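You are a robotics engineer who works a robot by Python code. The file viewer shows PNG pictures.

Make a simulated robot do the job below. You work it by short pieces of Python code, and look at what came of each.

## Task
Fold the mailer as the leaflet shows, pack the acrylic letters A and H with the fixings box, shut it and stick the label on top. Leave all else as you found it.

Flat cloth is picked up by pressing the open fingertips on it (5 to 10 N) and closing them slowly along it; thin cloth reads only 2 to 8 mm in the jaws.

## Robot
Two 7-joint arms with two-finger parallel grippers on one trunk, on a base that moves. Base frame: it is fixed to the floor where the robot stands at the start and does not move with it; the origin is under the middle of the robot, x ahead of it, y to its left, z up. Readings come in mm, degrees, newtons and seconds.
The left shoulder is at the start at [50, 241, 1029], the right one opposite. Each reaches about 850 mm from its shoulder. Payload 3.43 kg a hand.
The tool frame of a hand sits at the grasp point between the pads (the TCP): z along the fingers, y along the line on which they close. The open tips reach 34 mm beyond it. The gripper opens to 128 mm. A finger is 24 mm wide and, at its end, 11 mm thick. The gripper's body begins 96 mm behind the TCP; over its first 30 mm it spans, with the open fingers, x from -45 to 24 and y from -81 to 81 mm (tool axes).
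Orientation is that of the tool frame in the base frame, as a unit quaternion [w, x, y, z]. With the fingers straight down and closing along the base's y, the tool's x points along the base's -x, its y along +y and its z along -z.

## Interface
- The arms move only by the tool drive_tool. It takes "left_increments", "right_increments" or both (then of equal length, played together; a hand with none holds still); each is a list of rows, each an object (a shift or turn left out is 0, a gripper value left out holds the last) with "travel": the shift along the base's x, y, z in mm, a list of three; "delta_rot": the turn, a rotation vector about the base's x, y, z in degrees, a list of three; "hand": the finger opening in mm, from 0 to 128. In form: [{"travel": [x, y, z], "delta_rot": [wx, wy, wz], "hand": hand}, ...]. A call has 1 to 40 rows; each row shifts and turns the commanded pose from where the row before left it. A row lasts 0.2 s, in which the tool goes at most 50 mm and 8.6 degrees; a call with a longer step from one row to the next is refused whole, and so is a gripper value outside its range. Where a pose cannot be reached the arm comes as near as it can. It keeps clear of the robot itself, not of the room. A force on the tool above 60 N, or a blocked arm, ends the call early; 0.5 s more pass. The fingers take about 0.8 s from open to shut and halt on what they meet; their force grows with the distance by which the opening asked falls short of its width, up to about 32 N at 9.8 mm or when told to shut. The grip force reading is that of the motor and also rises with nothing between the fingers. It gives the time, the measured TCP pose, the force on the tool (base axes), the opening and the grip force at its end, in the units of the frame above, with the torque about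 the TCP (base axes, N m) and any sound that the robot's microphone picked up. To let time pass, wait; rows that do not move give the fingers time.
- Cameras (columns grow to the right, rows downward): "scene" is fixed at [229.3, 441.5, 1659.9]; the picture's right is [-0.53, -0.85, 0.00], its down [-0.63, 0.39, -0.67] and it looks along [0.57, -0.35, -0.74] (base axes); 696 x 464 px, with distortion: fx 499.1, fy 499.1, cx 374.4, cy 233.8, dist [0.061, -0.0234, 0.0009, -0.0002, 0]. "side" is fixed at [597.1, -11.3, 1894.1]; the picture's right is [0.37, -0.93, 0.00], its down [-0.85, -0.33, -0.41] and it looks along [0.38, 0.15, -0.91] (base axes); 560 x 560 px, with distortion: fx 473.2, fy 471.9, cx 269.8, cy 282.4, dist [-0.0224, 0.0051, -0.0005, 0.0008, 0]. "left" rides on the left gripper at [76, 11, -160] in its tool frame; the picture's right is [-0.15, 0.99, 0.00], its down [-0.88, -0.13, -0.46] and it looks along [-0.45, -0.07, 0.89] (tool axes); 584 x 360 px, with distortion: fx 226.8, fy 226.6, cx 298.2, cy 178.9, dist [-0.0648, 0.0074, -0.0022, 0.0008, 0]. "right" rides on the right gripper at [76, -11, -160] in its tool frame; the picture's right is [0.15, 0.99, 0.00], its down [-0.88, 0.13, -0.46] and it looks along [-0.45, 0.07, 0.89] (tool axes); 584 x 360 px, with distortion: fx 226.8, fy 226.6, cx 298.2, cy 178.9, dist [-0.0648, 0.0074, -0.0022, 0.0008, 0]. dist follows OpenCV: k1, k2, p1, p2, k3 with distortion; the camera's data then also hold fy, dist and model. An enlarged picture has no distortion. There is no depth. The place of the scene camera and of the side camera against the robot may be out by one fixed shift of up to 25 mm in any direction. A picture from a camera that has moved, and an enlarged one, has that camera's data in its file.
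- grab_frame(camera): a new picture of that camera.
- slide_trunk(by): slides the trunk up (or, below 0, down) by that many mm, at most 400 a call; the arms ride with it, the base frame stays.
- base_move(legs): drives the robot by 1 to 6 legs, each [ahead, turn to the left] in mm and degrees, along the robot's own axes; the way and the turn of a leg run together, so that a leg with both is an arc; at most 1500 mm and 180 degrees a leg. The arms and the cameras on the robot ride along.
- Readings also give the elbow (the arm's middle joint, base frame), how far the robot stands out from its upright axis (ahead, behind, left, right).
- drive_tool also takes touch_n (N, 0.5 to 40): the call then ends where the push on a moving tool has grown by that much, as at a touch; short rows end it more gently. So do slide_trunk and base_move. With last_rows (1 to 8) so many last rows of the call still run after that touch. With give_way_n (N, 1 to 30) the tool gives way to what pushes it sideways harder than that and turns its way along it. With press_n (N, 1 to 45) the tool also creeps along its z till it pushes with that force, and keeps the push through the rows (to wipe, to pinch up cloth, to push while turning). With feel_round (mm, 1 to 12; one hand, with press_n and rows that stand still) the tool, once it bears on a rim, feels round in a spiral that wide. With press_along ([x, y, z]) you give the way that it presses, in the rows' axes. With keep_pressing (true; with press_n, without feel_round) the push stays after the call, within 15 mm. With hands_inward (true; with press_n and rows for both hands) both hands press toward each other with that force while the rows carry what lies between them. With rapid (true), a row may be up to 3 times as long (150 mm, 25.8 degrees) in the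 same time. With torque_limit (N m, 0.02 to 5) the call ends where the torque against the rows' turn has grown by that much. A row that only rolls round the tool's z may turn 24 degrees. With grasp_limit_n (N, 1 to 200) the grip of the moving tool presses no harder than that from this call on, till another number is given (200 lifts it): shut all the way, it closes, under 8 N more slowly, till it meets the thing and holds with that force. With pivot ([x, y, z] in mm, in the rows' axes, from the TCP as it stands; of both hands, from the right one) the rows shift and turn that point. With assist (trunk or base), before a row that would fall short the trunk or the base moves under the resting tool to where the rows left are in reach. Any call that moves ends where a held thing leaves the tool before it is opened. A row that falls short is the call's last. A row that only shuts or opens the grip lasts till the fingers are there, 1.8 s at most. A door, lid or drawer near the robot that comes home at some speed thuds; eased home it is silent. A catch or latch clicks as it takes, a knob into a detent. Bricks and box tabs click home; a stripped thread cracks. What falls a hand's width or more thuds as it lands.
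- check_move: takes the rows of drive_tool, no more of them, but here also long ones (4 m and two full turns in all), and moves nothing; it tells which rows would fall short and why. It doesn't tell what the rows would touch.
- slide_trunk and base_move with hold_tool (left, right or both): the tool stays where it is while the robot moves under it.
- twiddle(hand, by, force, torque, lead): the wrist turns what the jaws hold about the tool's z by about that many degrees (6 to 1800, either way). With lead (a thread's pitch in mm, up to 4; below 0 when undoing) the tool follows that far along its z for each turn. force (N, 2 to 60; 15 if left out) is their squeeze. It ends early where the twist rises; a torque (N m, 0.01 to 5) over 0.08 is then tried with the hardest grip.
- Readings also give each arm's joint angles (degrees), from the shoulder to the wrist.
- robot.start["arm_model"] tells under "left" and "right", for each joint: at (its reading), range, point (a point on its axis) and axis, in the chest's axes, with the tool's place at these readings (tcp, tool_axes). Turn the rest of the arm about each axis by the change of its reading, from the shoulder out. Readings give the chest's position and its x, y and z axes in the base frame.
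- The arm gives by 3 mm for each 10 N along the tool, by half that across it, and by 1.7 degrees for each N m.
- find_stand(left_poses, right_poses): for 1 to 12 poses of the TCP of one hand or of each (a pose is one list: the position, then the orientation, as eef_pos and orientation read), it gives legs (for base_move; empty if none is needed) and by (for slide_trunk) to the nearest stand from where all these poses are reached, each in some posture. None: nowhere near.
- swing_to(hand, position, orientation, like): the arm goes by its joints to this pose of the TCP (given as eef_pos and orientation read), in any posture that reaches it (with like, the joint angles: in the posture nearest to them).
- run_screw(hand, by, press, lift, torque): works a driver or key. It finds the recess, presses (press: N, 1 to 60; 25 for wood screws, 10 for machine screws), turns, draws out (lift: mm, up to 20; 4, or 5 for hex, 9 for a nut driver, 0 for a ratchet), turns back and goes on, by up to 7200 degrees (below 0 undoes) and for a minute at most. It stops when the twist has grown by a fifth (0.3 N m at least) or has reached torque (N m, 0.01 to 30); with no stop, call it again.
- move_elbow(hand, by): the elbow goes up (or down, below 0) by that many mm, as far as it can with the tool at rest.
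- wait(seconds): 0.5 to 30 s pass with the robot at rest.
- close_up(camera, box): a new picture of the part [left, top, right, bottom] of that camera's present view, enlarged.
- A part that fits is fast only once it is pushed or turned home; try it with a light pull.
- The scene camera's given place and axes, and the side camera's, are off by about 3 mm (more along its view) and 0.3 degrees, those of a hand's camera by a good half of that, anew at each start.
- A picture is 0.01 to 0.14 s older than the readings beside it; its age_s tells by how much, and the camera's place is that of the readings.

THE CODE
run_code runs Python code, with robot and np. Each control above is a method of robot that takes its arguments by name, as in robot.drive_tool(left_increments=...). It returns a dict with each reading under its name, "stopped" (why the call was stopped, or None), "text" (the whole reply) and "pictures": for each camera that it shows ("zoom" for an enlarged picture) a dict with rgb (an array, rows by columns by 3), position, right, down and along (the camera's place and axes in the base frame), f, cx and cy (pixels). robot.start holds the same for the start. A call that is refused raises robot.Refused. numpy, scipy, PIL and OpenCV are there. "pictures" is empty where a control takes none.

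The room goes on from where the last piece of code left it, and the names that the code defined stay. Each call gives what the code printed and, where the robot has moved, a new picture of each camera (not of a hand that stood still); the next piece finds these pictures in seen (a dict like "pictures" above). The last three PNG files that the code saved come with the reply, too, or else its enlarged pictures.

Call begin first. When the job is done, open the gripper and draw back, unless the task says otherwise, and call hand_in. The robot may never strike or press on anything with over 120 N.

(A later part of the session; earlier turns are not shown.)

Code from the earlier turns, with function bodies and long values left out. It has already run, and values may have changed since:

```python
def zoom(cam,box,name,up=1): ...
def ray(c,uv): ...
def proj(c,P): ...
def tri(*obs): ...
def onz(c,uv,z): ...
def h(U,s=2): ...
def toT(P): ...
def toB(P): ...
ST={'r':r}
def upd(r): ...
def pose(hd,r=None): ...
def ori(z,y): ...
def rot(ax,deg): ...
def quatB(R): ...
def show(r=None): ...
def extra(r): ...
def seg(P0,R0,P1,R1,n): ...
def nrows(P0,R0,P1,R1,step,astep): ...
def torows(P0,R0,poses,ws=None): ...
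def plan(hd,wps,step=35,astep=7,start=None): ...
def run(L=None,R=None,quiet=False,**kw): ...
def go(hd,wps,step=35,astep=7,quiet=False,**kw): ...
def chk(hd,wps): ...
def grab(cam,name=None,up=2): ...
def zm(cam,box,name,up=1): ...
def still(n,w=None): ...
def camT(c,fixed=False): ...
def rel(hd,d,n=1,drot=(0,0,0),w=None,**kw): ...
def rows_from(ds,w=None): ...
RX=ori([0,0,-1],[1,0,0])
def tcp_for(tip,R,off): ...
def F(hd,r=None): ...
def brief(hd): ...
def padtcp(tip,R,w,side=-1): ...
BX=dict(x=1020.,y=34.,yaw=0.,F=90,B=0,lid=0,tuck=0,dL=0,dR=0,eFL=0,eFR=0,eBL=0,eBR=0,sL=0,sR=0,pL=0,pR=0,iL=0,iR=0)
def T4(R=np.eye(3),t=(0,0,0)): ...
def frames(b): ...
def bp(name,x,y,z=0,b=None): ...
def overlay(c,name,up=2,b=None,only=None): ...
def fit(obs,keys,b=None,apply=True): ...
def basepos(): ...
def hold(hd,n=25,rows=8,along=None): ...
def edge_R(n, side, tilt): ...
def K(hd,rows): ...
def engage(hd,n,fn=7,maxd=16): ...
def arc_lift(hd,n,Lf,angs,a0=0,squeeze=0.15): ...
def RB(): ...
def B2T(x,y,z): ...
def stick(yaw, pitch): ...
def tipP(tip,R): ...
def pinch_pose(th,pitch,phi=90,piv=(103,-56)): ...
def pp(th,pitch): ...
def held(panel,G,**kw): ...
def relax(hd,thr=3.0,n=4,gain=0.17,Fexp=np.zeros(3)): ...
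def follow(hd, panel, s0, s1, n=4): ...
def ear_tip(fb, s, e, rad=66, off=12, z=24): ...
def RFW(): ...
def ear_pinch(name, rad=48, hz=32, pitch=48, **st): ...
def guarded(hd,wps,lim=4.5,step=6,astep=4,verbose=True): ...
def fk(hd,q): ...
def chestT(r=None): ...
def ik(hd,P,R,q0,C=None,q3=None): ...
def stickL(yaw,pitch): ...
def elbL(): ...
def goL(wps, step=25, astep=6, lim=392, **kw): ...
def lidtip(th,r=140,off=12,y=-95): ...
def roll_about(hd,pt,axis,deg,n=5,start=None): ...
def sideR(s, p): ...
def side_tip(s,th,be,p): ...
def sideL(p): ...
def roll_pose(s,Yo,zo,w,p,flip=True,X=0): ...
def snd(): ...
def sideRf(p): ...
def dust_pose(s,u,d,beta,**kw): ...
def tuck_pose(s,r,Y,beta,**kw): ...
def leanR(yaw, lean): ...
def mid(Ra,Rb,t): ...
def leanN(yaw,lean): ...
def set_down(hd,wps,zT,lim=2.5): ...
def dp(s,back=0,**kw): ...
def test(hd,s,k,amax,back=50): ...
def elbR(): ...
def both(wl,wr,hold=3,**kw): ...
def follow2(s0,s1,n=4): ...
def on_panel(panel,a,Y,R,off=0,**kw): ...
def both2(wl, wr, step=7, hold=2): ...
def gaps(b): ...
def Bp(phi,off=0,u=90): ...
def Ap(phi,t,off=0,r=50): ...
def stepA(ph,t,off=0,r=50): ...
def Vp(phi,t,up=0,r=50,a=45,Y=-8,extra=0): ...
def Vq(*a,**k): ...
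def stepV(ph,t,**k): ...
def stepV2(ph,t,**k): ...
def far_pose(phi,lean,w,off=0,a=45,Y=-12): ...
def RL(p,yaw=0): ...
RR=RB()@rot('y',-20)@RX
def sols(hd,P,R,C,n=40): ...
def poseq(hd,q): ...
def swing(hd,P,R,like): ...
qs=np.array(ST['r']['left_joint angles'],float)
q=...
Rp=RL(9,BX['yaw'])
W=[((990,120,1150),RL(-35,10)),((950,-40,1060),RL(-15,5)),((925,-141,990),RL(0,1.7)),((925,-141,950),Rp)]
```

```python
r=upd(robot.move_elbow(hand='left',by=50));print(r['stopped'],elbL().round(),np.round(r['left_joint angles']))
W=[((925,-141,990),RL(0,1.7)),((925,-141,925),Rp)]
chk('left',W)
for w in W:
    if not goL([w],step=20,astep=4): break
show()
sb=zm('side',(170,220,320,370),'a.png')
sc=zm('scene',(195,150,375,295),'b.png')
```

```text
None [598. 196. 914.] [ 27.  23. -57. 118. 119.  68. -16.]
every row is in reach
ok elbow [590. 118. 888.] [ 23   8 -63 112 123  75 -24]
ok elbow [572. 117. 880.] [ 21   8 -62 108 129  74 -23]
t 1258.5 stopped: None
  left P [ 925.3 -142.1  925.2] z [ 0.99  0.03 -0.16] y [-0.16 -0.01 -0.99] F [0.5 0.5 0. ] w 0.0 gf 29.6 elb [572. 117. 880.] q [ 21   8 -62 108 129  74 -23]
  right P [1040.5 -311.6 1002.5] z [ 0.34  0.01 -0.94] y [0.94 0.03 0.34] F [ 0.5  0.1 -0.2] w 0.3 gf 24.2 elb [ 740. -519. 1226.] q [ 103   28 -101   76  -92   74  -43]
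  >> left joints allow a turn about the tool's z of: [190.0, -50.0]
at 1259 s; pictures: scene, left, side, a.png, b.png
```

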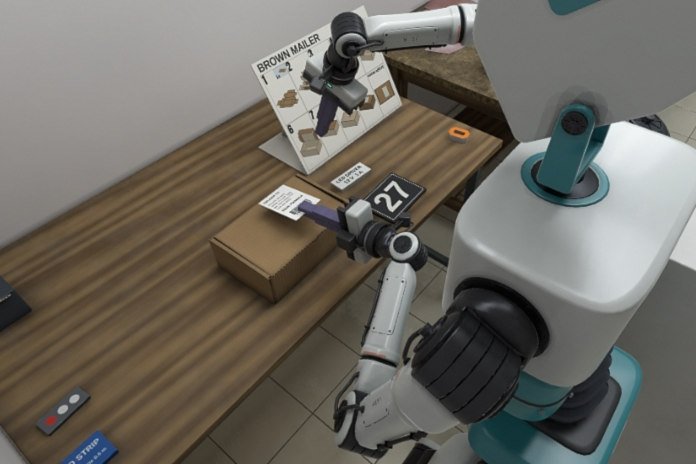

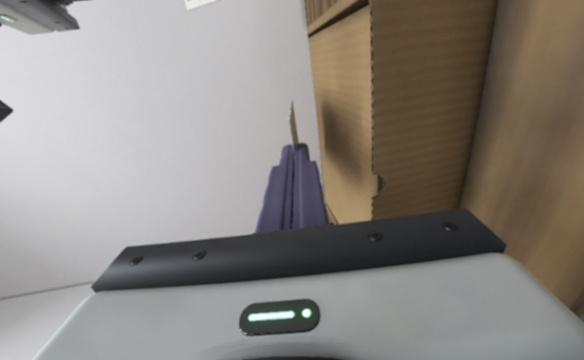

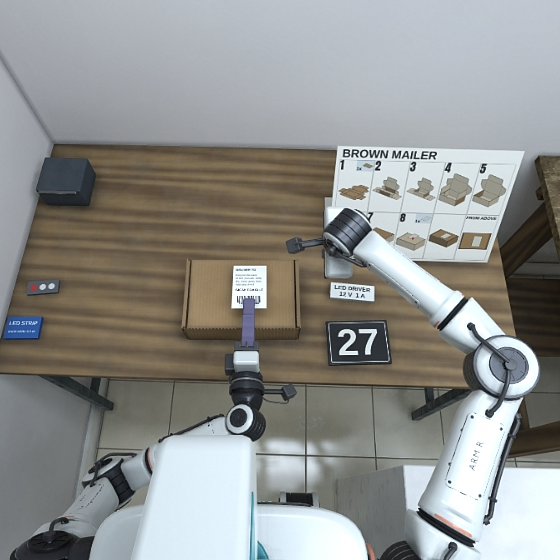

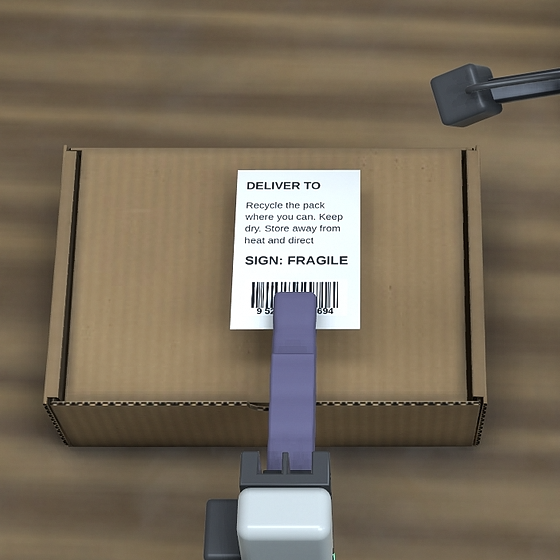

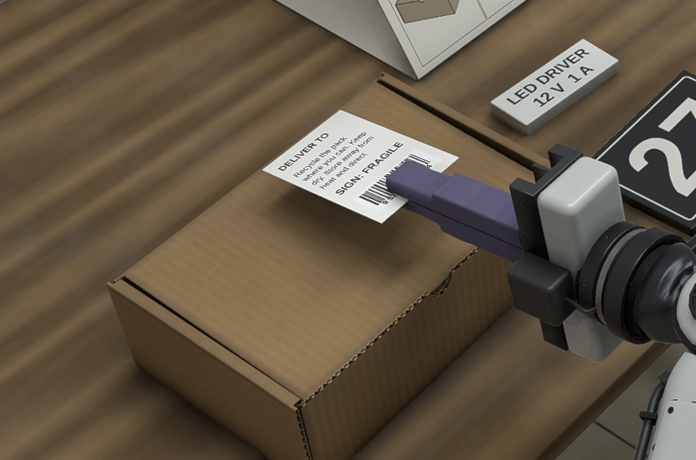

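```python
Lb=[tri((sb,a),(sc,b)) for a,b in [((237,170),(263,169)),((360,170),(342,110)),((360,329),(459,157)),((230,329),(384,223))]]
Bx=[tri((sb,a),(sc,b)) for a,b in [((64,147),(107,283)),((479,147),(381,73)),((43,403),(297,406))]]
for t in Lb+Bx: print(t)
Lc=np.mean([t[0] for t in Lb],0);print('label centre',Lc)
bc=(Bx[1][0]+Bx[2][0])/2;print('box centre',bc)
d=Bx[0][0]-Bx[1][0];print('box yaw',np.degrees(np.arctan2(-d[0],d[1])))
d=(Lb[0][0]+Lb[1][0]-Lb[2][0]-Lb[3][0])/2;print('label yaw',np.degrees(np.arctan2(d[1],d[0])),'pitch',np.degrees(np.arctan2(-d[2],d[0])),np.linalg.norm(d))
P,R=pose('left');print('tip',P+34*R[:,2])
print([onz(sb,uv,871).round(1) for uv in [(64,147),(479,147),(488,402),(43,403)]])
```

```text
(array([1049.2, -101.7,  908.3]), [1.0, 1.0])
(array([1052.1, -178.9,  906.3]), [1.3, 1.3])
(array([ 939.1, -182.2,  924.5]), [0.2, 0.2])
(array([ 935.5, -105.7,  925.6]), [1.2, 1.2])
(array([1081.1,   16.3,  872.4]), [0.4, 0.4])
(array([1092.5, -255. ,  866.8]), [0.4, 0.4])
(array([903.6,  10.5, 876.5]), [0.4, 0.4])
label centre [ 994.  -142.1  916.2]
box centre [ 998.1 -122.3  871.7]
box yaw 2.416653856765191
label yaw 1.8232855491337319 pitch 8.895181765076108 114.78189465250118
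tip [ 958.8 -141.2  919.7]
[array([1082.2,   16.9,  871. ]), array([1090., -255.,  871.]), array([ 914.3, -261.2,  871. ]), array([905.9,  11.9, 871. ])]
at 1259 s; pictures: none, as the robot has not moved
```

```python
Rp=RL(13,2.1)
tipL=np.array([966.0,-140.8,891.4])
ok=guarded('left',[(tipP(tipL+[0,0,18],Rp),Rp),(tipP(tipL+[0,0,6],Rp),Rp)],lim=2.5)
def meanF(hd,t=0.6):
    r=upd(robot.wait(seconds=t));return F(hd),toT(r[hd+'_torque'])
f0,t0=meanF('left');print(f0,t0)
if ok:
    for i in range(10):
        run(L=rows_from([np.array([0,0,-1.2])])+still(3),quiet=True)
        P,R=pose('left');T=toT(ST['r']['left_torque']);print((P+34*R[:,2]).round(1),F('left'),T.round(3).tolist())
        if T[1]-t0[1]<-0.06: break
sb=zm('side',(170,220,320,370),'a.png')
sc=zm('scene',(195,150,375,295),'b.png')
lz=zm('left',(240,70,400,230),'c.png')
```

```text
0 left [ 932.2 -141.8  919.2] F [-0.6  1.   0.8] T [-0.03, 0.0, -0.01] w 0.0 
1 left [ 933.3 -139.3  903.3] F [ 0.4 -0.   0.3] T [0.01, -0.01, -0.03] w 0.0 
[-0.6  0.2  0.1] [-0.  0.  0.]
[ 967.  -139.3  894.1] [0.2 0.  0.1] [0.0, 0.0, 0.0]
[ 966.7 -139.6  892.4] [-0.3 -0.3 -0.5] [-0.003, -0.009, -0.02]
[ 967.4 -139.4  891.5] [ 0.8 -0.1 -0.2] [-0.005, -0.073, 0.0]
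at 1264 s; pictures: scene, left, side, a.png, b.png, c.png
```

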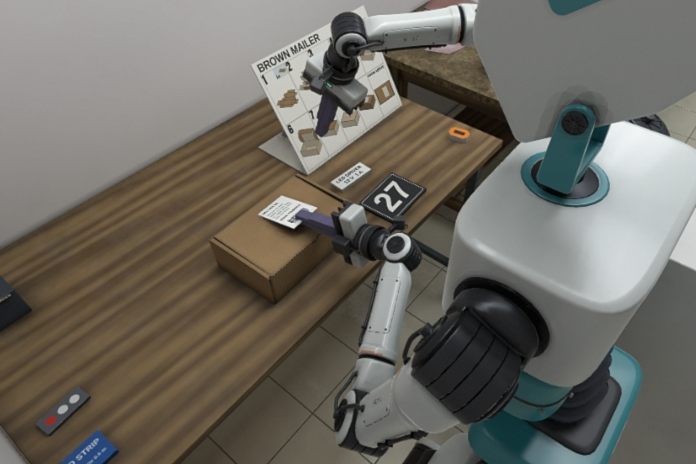

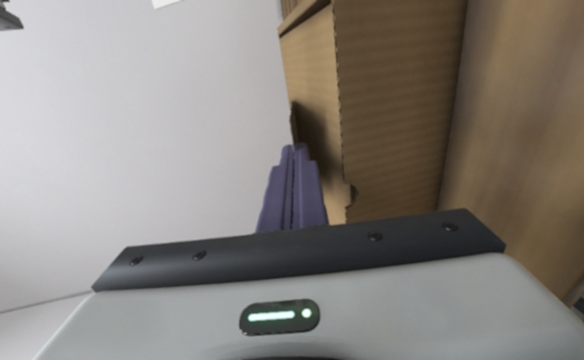

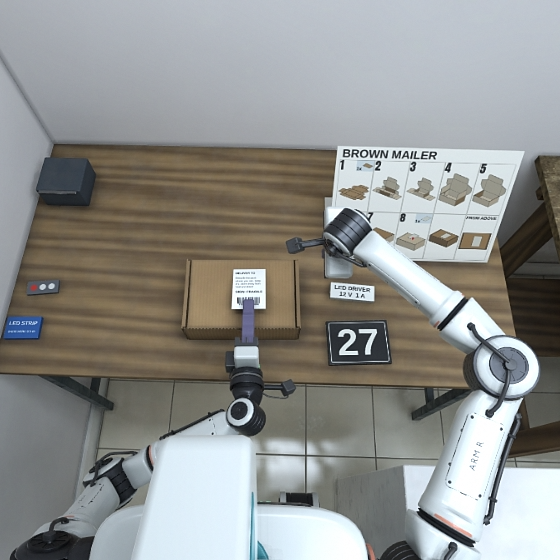

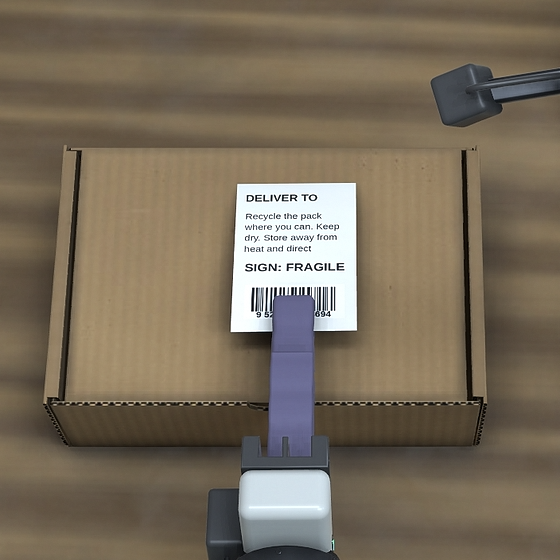

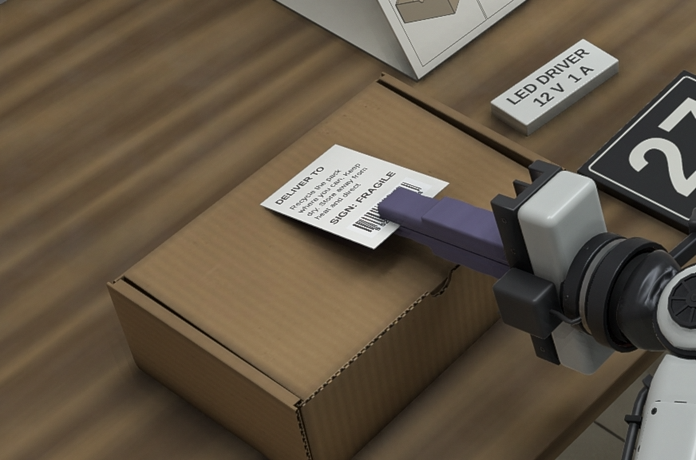

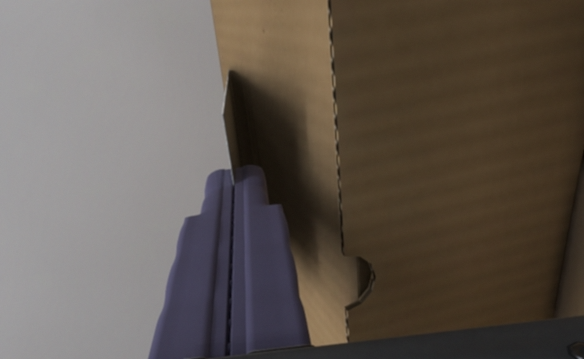

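```python
print([onz(sb,uv,871).round(1) for uv in [(237,183),(356,183)]])
tipR=np.array([1057.5,-137,875.5])
W=[(tipP(tipR+[0,-60,80],RR),RR),(tipP(tipR+[0,0,40],RR),RR)]
chk('right',W)
go('right',W,step=25,quiet=True)
ok=guarded('right',[(tipP(tipR+[0,0,15],RR),RR),(tipP(tipR+[0,0,5],RR),RR)],lim=2.5)
f0,t0=meanF('right');print(f0,t0)
if ok:
    for i in range(10):
        run(R=rows_from([np.array([0,0,-1.0])])+still(4),quiet=True)
        P,R=pose('right');print((P+34*R[:,2]).round(1),F('right'),F('left'),toT(ST['r']['left_torque']).round(3).tolist())
        if F('right')[2]-f0[2]>1.5: break
show()
sc=zm('scene',(225,150,345,250),'b.png')
lz=zm('left',(240,70,400,230),'c.png')
rz=zm('right',(200,60,400,220),'a.png')
```

```text
[array([1059.3,  -98.1,  871. ]), array([1061.5, -175.3,  871. ])]
every row is in reach
0 right [1043.3 -137.8  919.7] F [ 1.2  0.3 -0.8] T [0.02, 0.02, 0.01] w 0.3 
1 right [1048.4 -138.3  911.8] F [ 0.   0.7 -0.1] T [-0.02, -0.02, 0.0] w 0.3 
[ 0.5 -0.4 -0.1] [-0. -0. -0.]
[1058.6 -136.6  880.8] [ 0.1 -0.3 -0.5] [-0.4  0.   0. ] [0.006, -0.013, 0.03]
[1058.2 -136.9  876.6] [-0.9 -0.5  1.2] [-0.3 -0.4  0.5] [0.002, -0.054, 0.01]
[1058.2 -136.8  876.7] [ 0.4  0.2 -0.8] [-0.4  0.3  0.6] [0.005, -0.044, -0.02]
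[1059.8 -139.   876.1] [-0.3 -1.2  0.4] [-0.1  1.1 -0.5] [-0.002, -0.063, 0.01]
[1059.6 -138.7  875.7] [ 1.8 -1.7  1.7] [-1.2  1.3 -0.1] [0.019, -0.007, 0.04]
t 1274.5 stopped: None
  left P [ 934.1 -140.6  899.2] z [ 0.97  0.04 -0.23] y [-0.23 -0.01 -0.97] F [-1.2  1.3 -0.1] w 0.0 gf 29.5 elb [577. 115. 887.] q [ 21   8 -61 104 132  73 -22]
  right P [1048.1 -139.2  907.7] z [ 0.34  0.01 -0.94] y [0.94 0.03 0.34] F [ 1.8 -1.7  1.7] w 0.3 gf 24.5 elb [ 770. -365. 1173.] q [  92   -1 -103   52  -97   69  -35]
  >> right joints allow a turn about the tool's z of: [210.0, -130.0]
at 1275 s; pictures: scene, right, side, b.png, c.png, a.png
```

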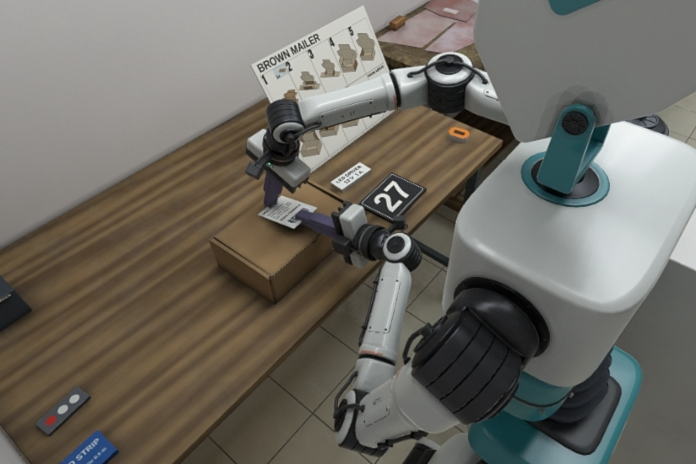

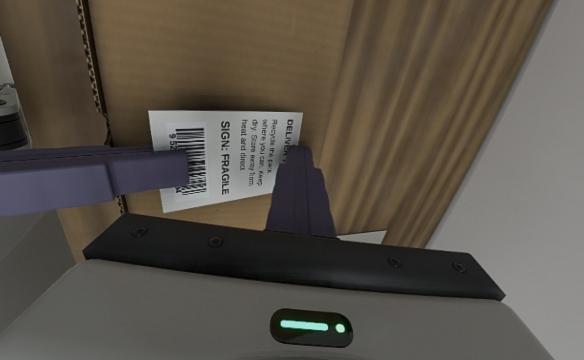

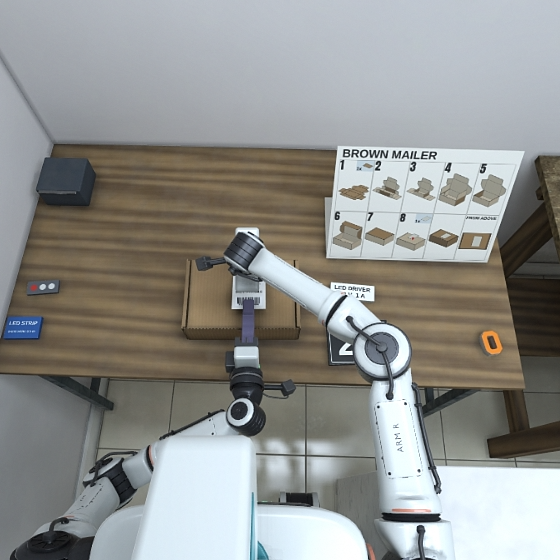

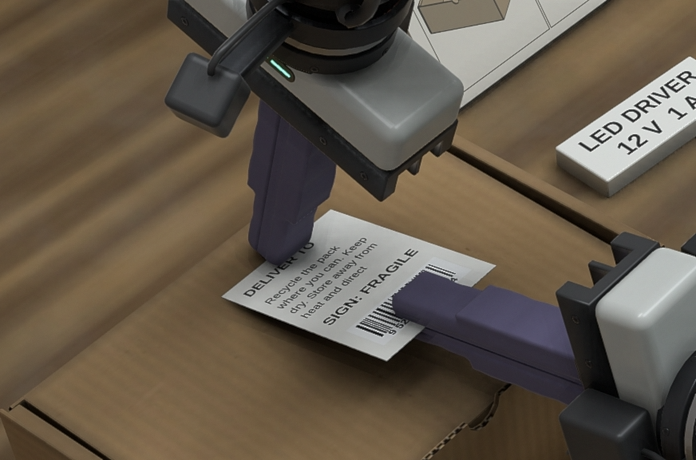

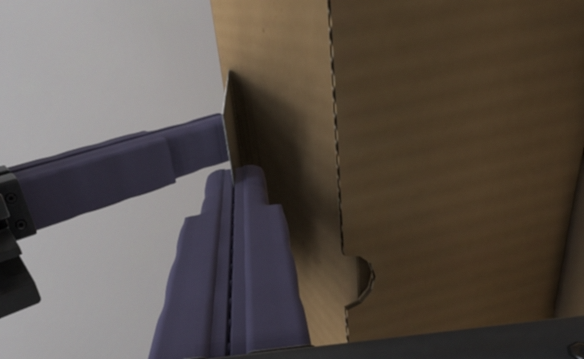

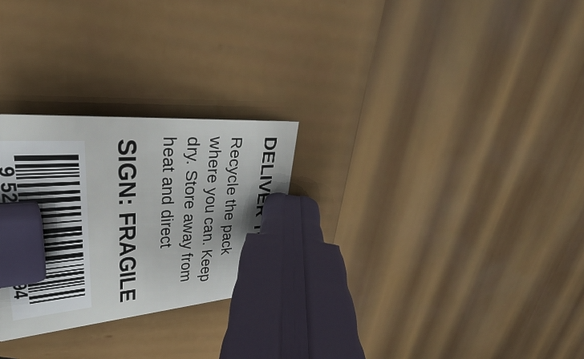

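```python
run(R=rows_from([np.array([0,0,-0.7])])+still(4),quiet=True);print(F('right'))
run(L=still(4,9),quiet=True);brief('left');print(F('right'))
if F('right')[2]<1.5:
    run(R=rows_from([np.array([0,0,-0.7])])+still(4),quiet=True);print(F('right'))
rz=zm('right',(120,60,340,220),'a.png')
rel('left',np.array([-14.,-0.5,0]),3,quiet=True);brief('left');print(F('right'))
rz=zm('right',(120,60,340,220),'b.png')
sc=zm('scene',(225,150,345,250),'c.png')
```

```text
[ 1.5 -1.3  2.6]
left [ 933.9 -140.7  899.3] F [-0.4 -0.1 -0.9] T [0.01, -0.01, 0.04] w 8.2 
[ 0.  -0.2  2.2]
left [ 919.1 -143.4  898.8] F [ 0.4 -0.8  1. ] T [0.02, -0.01, 0.02] w 8.2 
[-0.3  0.2  1.1]
at 1278 s; pictures: scene, left, side, a.png, b.png, c.png
```

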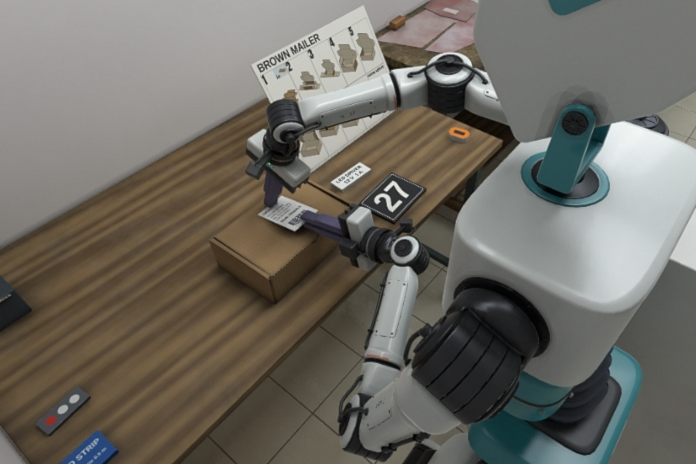

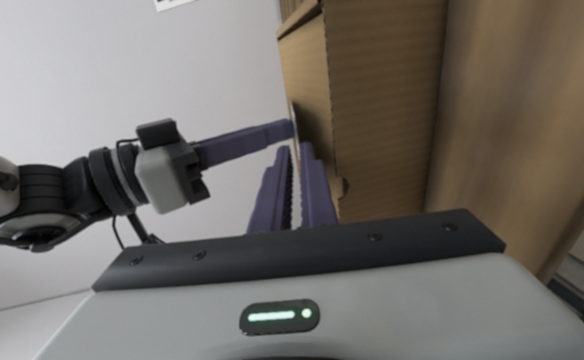

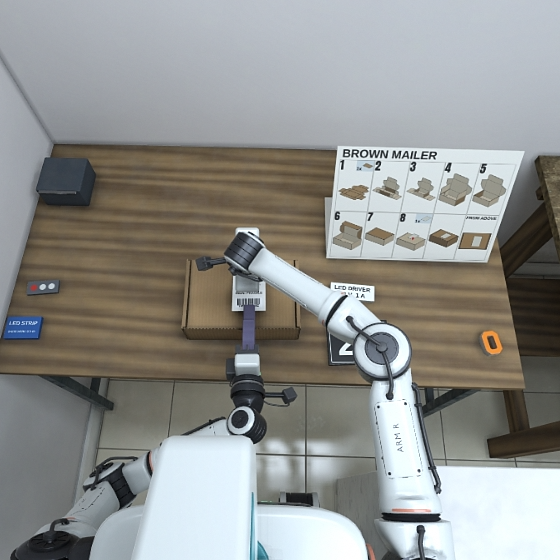

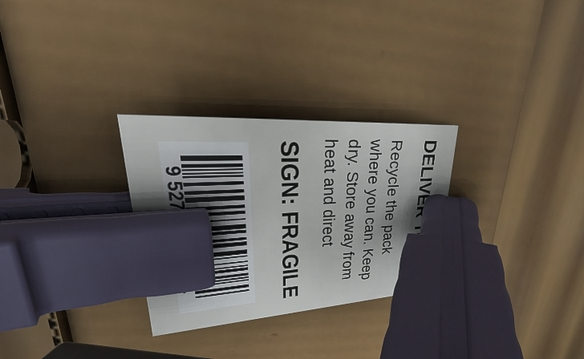

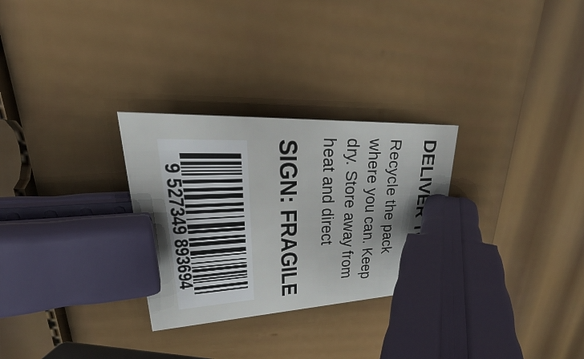

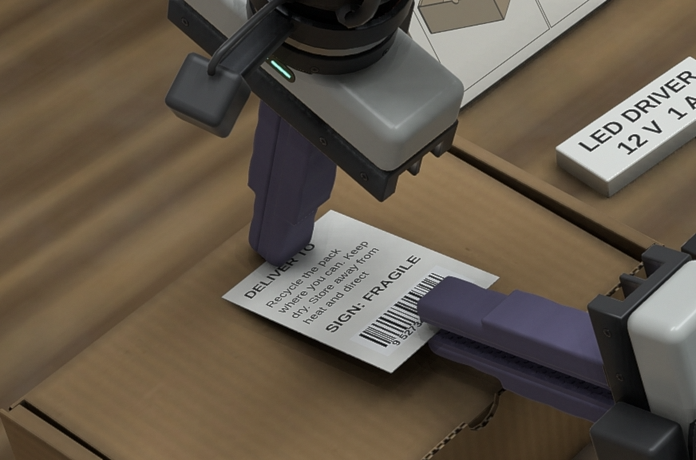

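```python
run(R=rows_from([np.array([0,0,-0.8])])+still(3),quiet=True);print(F('right'))
rel('left',np.array([-22.,1,-2]),5,quiet=True);brief('left');print(F('right'));snd()
rel('left',np.array([-20.,0,15]),3,quiet=True);brief('left');print(F('right'))
rz=zm('right',(120,60,340,220),'b.png')
sc=zm('scene',(225,150,345,250),'c.png')
```

```text
[-0.2  0.2  3.6]
left [ 895.2 -139.2  897.6] F [ 0.5  0.1 -0.2] T [0.01, -0.01, -0.01] w 8.2 
[-0.5 -0.4 -0.1]
left [ 876.9 -140.7  910.2] F [ 0.   0.1 -0.8] T [-0.02, -0.0, -0.02] w 8.2 
[-0.4  0.1 -0.2]
at 1281 s; pictures: scene, left, side, b.png, c.png
```

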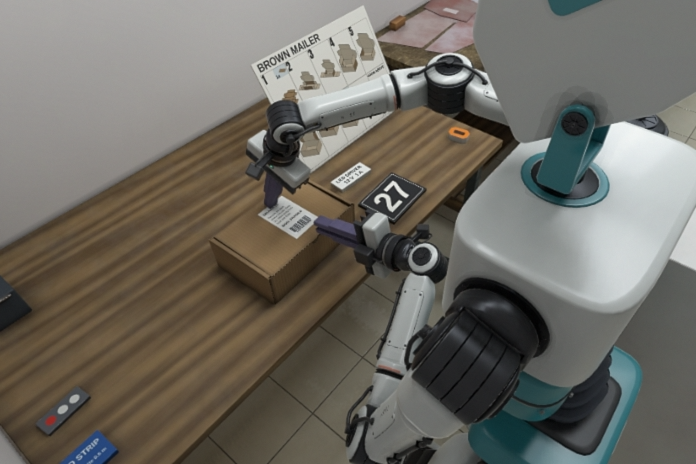

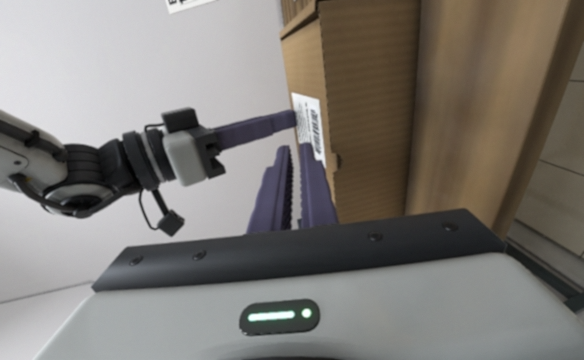

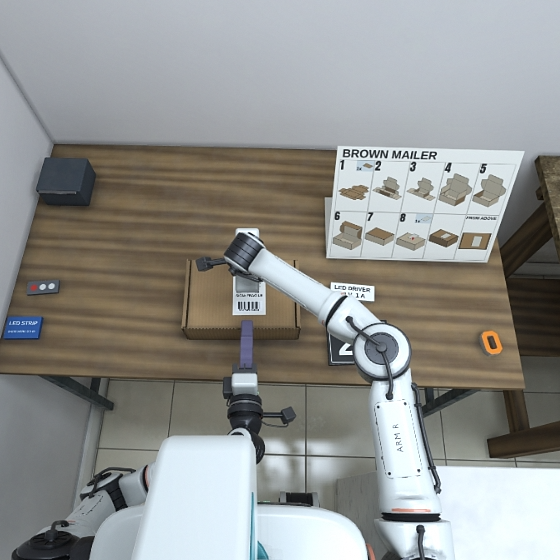

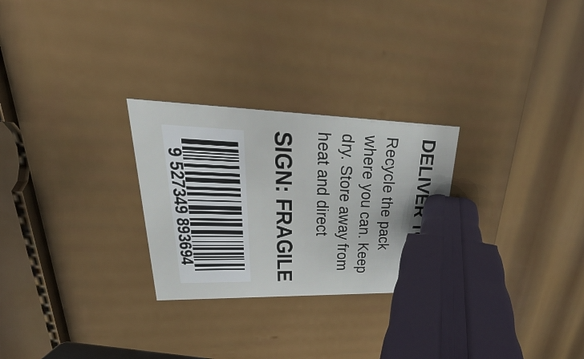

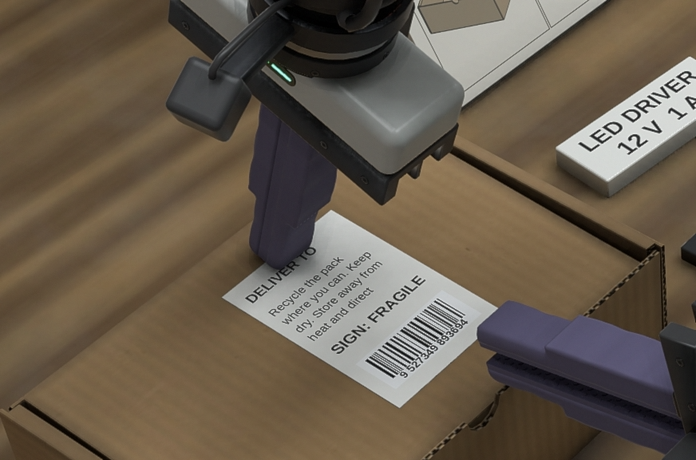

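```python
rel('right',np.array([0,0,25.]),3,quiet=True)
goL([((880,-120,960),Rp),((930,40,1000),RL(5,0))],step=20)
go('right',[((1040,-290,960),RR)],quiet=True)
show()
sb=zm('side',(170,220,320,370),'a.png')
sc=zm('scene',(195,150,375,295),'b.png')
```

```text
ok elbow [541. 282. 943.] [ 16  41 -43 132 149  64 -24]
t 1287.5 stopped: None
  left P [ 930.6   41.5 1002.3] z [ 1.    0.   -0.08] y [-0.08  0.   -1.  ] F [-0.4  0.6  1. ] w 8.2 gf 0.1 elb [539. 284. 939.] q [ 16  41 -44 132 148  63 -23]
  right P [1039.2 -290.8  961.4] z [ 0.35  0.01 -0.94] y [0.94 0.03 0.35] F [ 0.4 -0.1  0.4] w 0.3 gf 24.5 elb [ 750. -501. 1212.] q [  99   26 -103   76  -96   70  -38]
  >> right joints allow a turn about the tool's z of: [210.0, -130.0]
at 1287 s; pictures: scene, right, left, side, a.png, b.png
```

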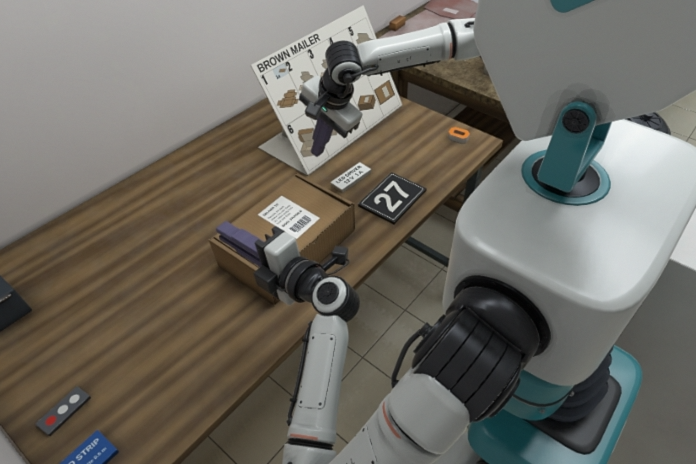

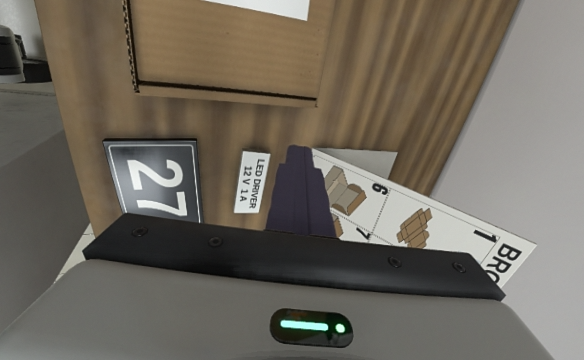

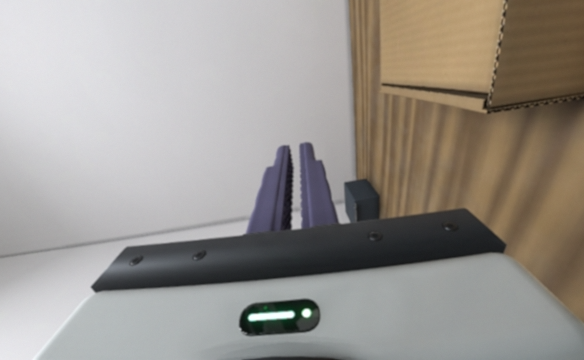

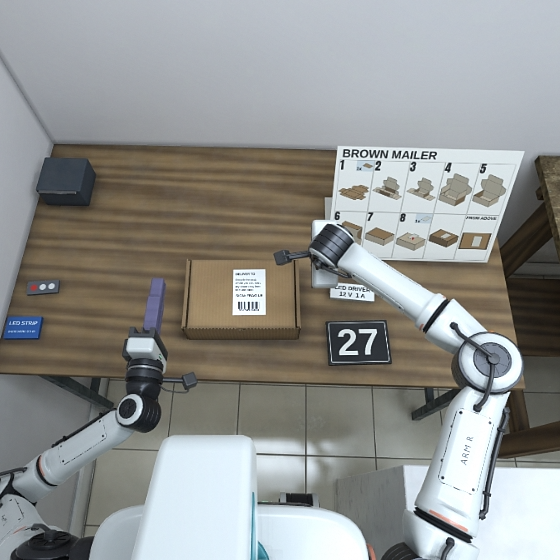

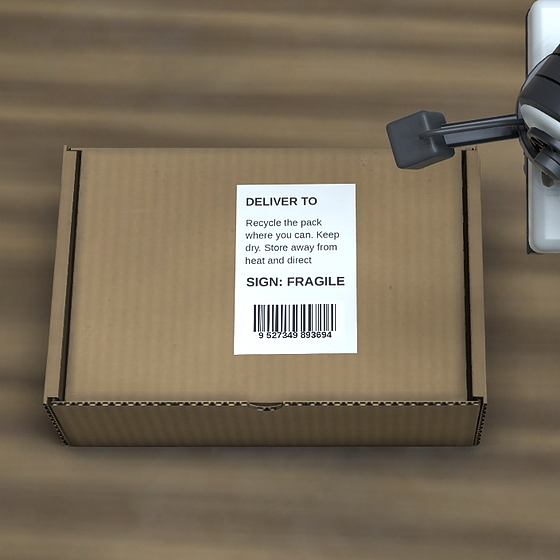

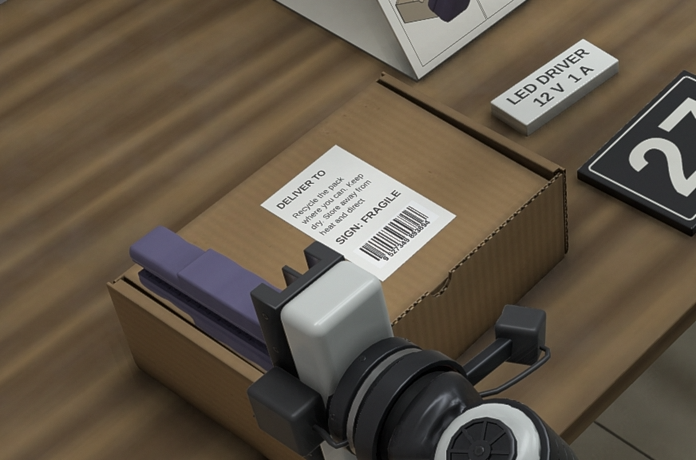

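```python
Lq=[onz(sb,uv,z) for uv,z in [((237,184),870),((356,184),870),((357,353),866),((234,355),866)]]
LC=np.mean(Lq,0);print([l.round(1) for l in Lq],LC)
RP=RB()@rot('y',-8)@RX
def press(dx,dy,N=10,hold=1.0):
    c=LC+RB()@np.array([dx+4,dy,0]);c[2]=868.5+dx*0.035
    go('right',[(tipP(c+[0,0,14],RP),RP)],step=20,quiet=True)
    go('right',[(tipP(c+[0,0,3],RP),RP)],step=6,quiet=True)
    for i in range(14):
        f=F('right')[2]
        if f>N-1: break
        run(R=rows_from([np.array([0,0,-(1.5 if f<N-4 else 0.9)])])+still(3),quiet=True)
    f,_=meanF('right',hold);P,R=pose('right');print((dx,dy),(P+34*R[:,2]).round(1),f);snd()
    rel('right',np.array([0,0,16.]),2,quiet=True)
go('right',[(tipP(LC+[0,0,50],RP),RP)],quiet=True)
press(0,0,12,2.0)
rz=zm('right',(160,60,420,220),'b.png')
```

```text
[array([1059.,  -98.,  870.]), array([1061.2, -175.3,  870. ]), array([ 945.9, -179.6,  866. ]), array([ 942.4, -102.9,  866. ])] [1002.1 -139.   868. ]
(0, 0) [1007.6 -138.2  867.9] [-1.1 -0.  10.4]
at 1300 s; pictures: scene, right, side, b.png
```

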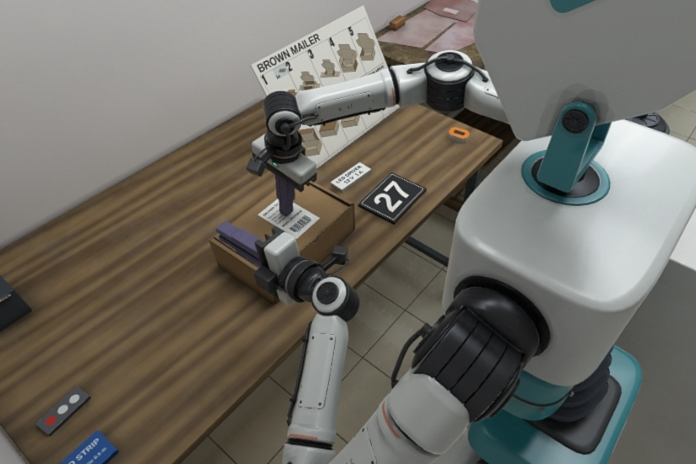

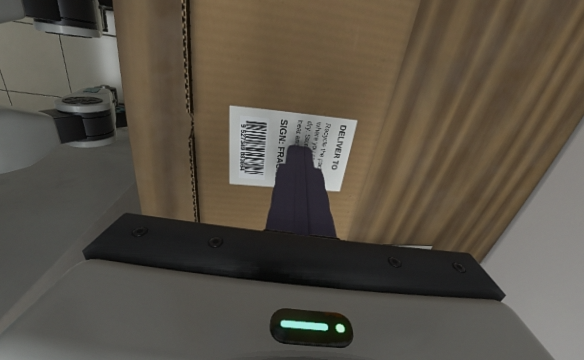

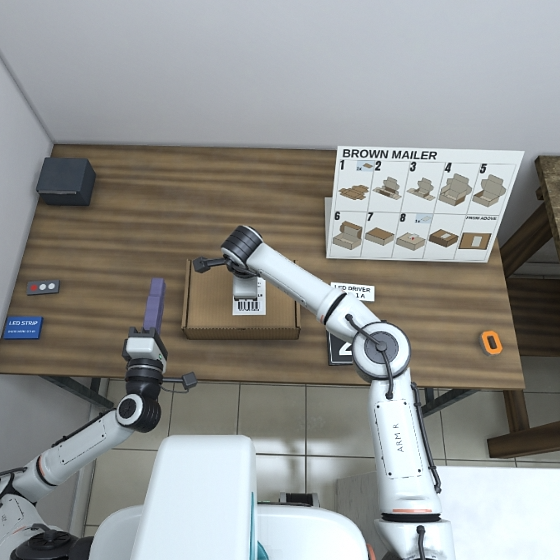

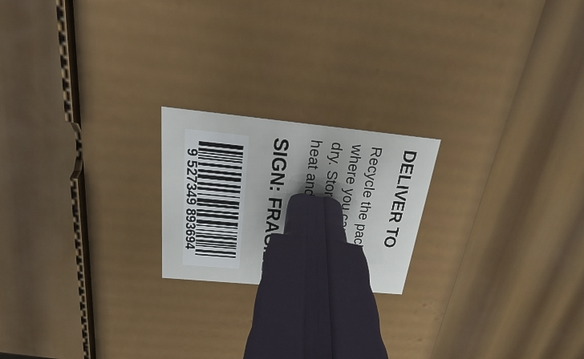

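```python
goL([((990,120,1010),RL(5,0))],step=20)
for dx,dy in [(-42,0),(-42,23),(0,23),(42,23),(42,0),(42,-23),(0,-23),(-42,-23)]:
    press(dx,dy,11,1.0)
rz=zm('right',(160,60,420,220),'b.png')
```

```text
ok elbow [539. 326. 987.] [ 20  52 -36 123 160  50 -19]
(-42, 0) [ 964.6 -138.   866. ] [-1.6 -1.4 11. ]
(-42, 23) [ 962.1 -118.1  867.6] [-1.3 -0.6 11.2]
(0, 23) [1004.8 -117.6  868.8] [-2.2 -1.4 10. ]
(42, 23) [1041.5 -116.6  870. ] [-0.3 -0.5 10.3]
(42, 0) [1046.  -137.2  871.5] [-2.6 -2.3 10.9]
(42, -23) [1049.8 -161.3  870. ] [-0.7 -1.2 10.6]
(0, -23) [1007.3 -163.6  869.6] [ 1.8 -0.8 11.3]
(-42, -23) [ 964.9 -163.3  867.1] [-3.3 -4.7 12.5]
at 1384 s; pictures: scene, right, left, side, b.png
```

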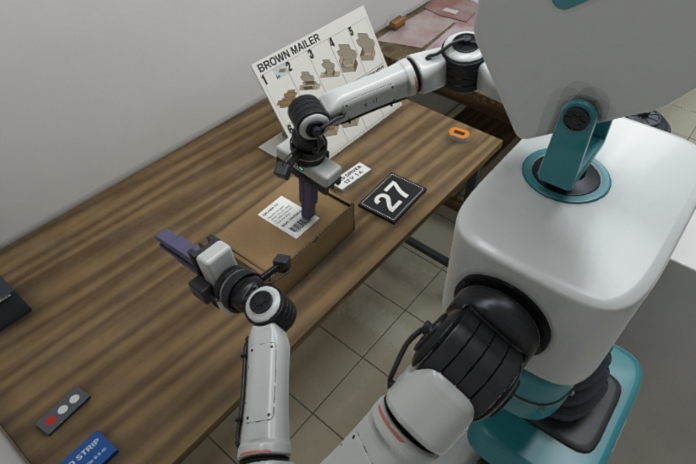

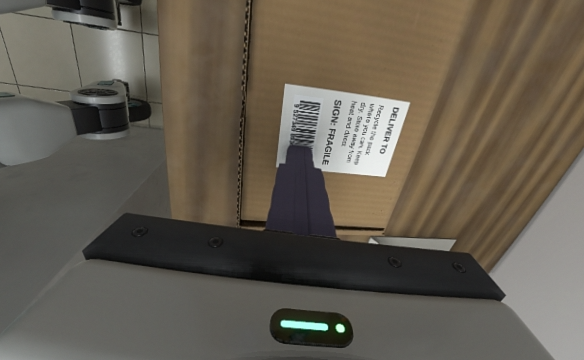

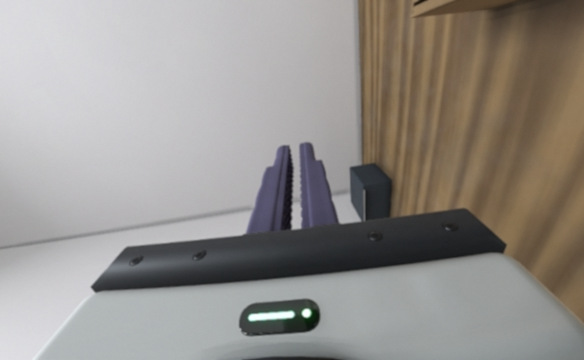

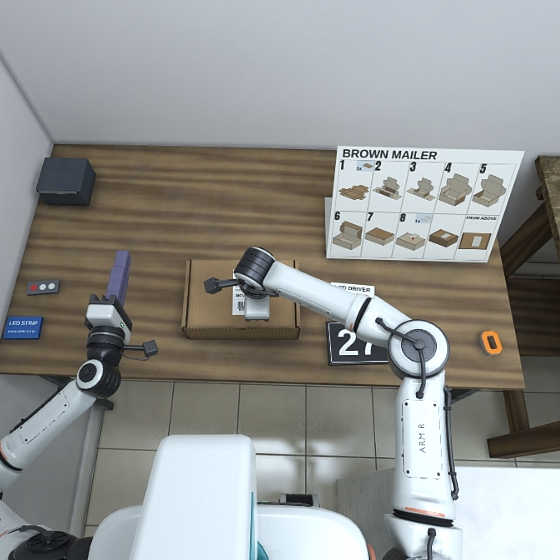

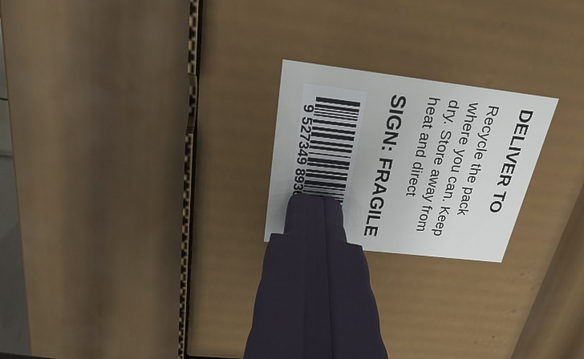

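```python
def lane(dy):
    c=LC+RB()@np.array([48,dy,0]);c[2]=871.5
    go('right',[(tipP(c+[0,0,14],RP),RP)],step=20,quiet=True)
    go('right',[(tipP(c+[0,0,0.5],RP),RP)],step=5,quiet=True)
    d=RB()@np.array([-86.,0,-3.])/22
    run(R=still(6)+rows_from([d]*22),quiet=True,press_n=7,press_along=[0,0,-1]);brief('right');snd()
    rel('right',np.array([0,0,18.]),2,quiet=True)
lane(0)
rz=zm('right',(160,60,420,220),'b.png')
```

```text
right [ 962.5 -138.7  903.7] F [ 3.  -0.5  6.3] T [0.03, -0.1, -0.02] w 0.3
at 1393 s; pictures: scene, right, side, b.png
```

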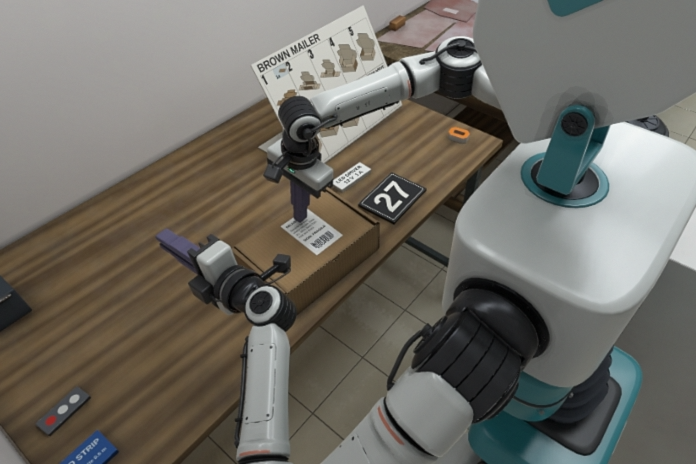

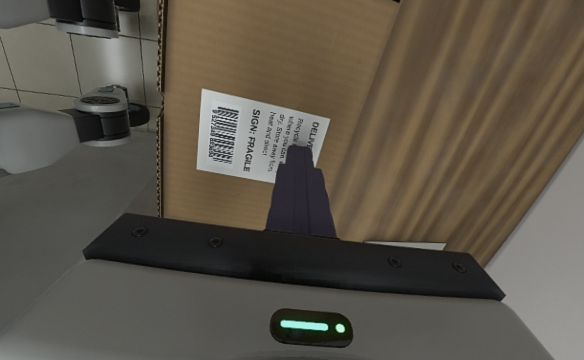

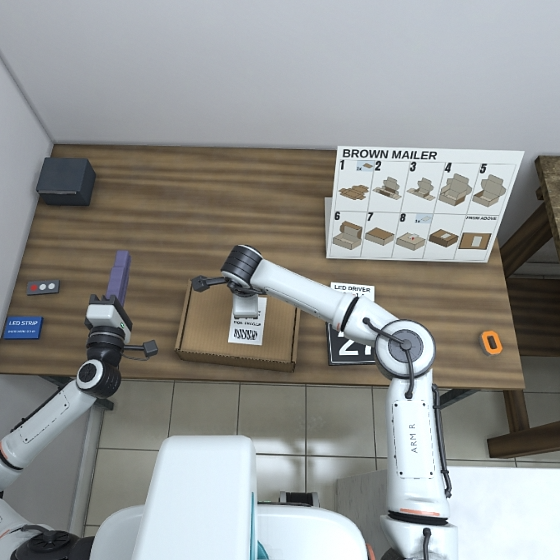

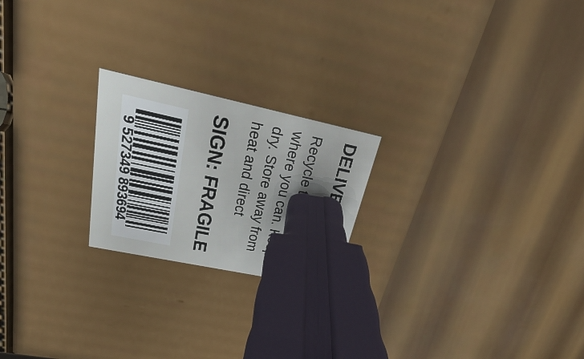

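```python
P,R=pose('right');c=P+34*R[:,2];c[2]=871.5
go('right',[(tipP(c+[0,0,0.5],RP),RP)],step=5,quiet=True)
d=np.array([72.,0,0])/20
run(R=still(6)+rows_from([d]*20),quiet=True,press_n=7,press_along=[0,0,-1]);brief('right');snd()
rel('right',np.array([0,0,25.]),3,quiet=True)
go('right',[((1000,-320,1000),RR)],quiet=True)
show()
sb=zm('side',(170,220,320,370),'a.png')
sc=zm('scene',(195,150,375,295),'b.png')
```

```text
right [1030.7 -140.6  903.5] F [-3.3 -1.2  6.6] T [-0.01, 0.16, -0.01] w 0.3 
t 1402.4 stopped: None
  left P [ 988.4  120.2 1011.1] z [ 1.    0.   -0.09] y [-0.09 -0.   -1.  ] F [-0.3  0.2  0.4] w 8.2 gf 0.0 elb [540. 329. 984.] q [ 20  52 -36 123 161  50 -19]
  right P [1001.7 -320.6 1002.2] z [ 0.34  0.02 -0.94] y [0.94 0.03 0.34] F [ 0.2 -0.8  0.8] w 0.3 gf 24.5 elb [ 723. -549. 1227.] q [ 104   34 -100   88  -94   76  -37]
  >> right joints allow a turn about the tool's z of: [210.0, -130.0]
at 1402 s; pictures: scene, right, side, a.png, b.png
```

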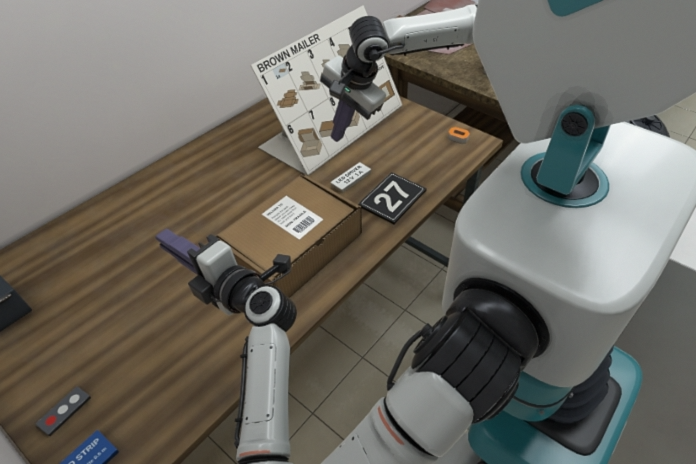

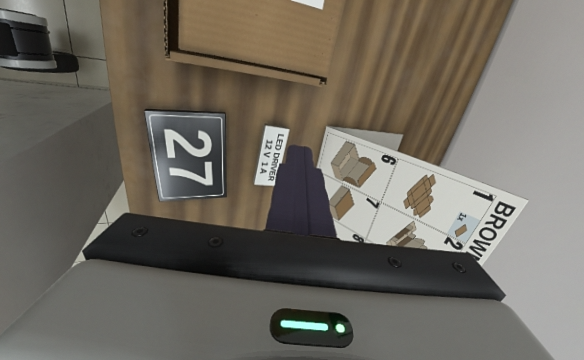

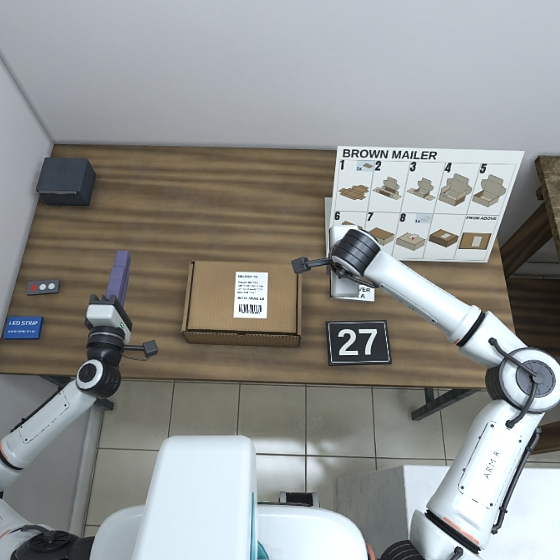

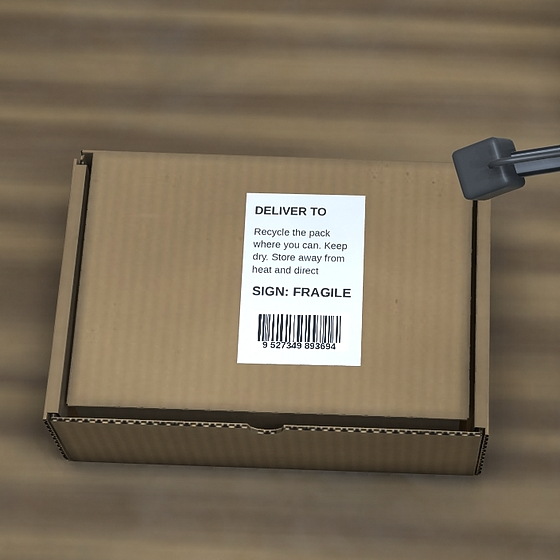

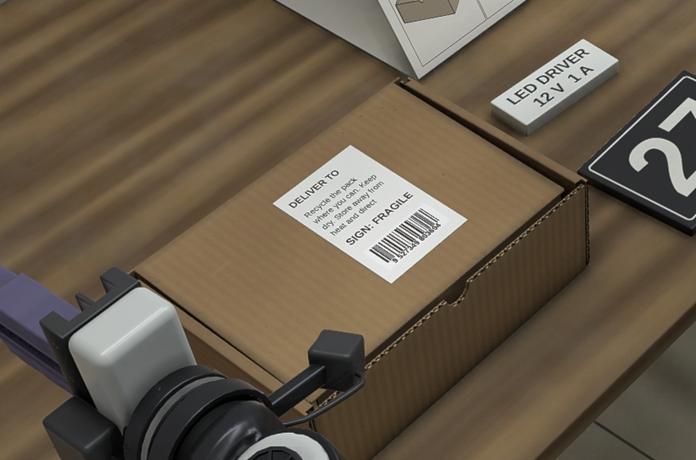

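```python
goL([((990,200,1030),RL(5,0))],step=20)
sc=zm('scene',(195,160,375,310),'a.png')
go('right',[((1010,-340,960),RB()@rot('x',25)@RX)],quiet=True)
show()
rz=grab('right','b.png')
```

```text
ok elbow [ 508.  375. 1057.] [ 18  68 -31 120 165  39  -7]
t 1405.8 stopped: None
  left P [ 989.4  199.6 1028.3] z [ 1.   -0.   -0.09] y [-0.09 -0.   -1.  ] F [ 0.1 -0.4 -0.3] w 8.2 gf 0.1 elb [ 508.  375. 1057.] q [ 18  68 -31 120 165  39  -7]
  right P [1009.8 -341.3  960.4] z [-0.01  0.42 -0.91] y [1.   0.03 0.  ] F [ 0.3  0.8 -0.7] w 0.3 gf 24.3 elb [ 729. -548. 1168.] q [ 90  34 -90  58 -67  81 -69]
  >> right joints allow a turn about the tool's z of: [260.0, -100.0]
at 1406 s; pictures: scene, right, left, side, a.png, b.png
```

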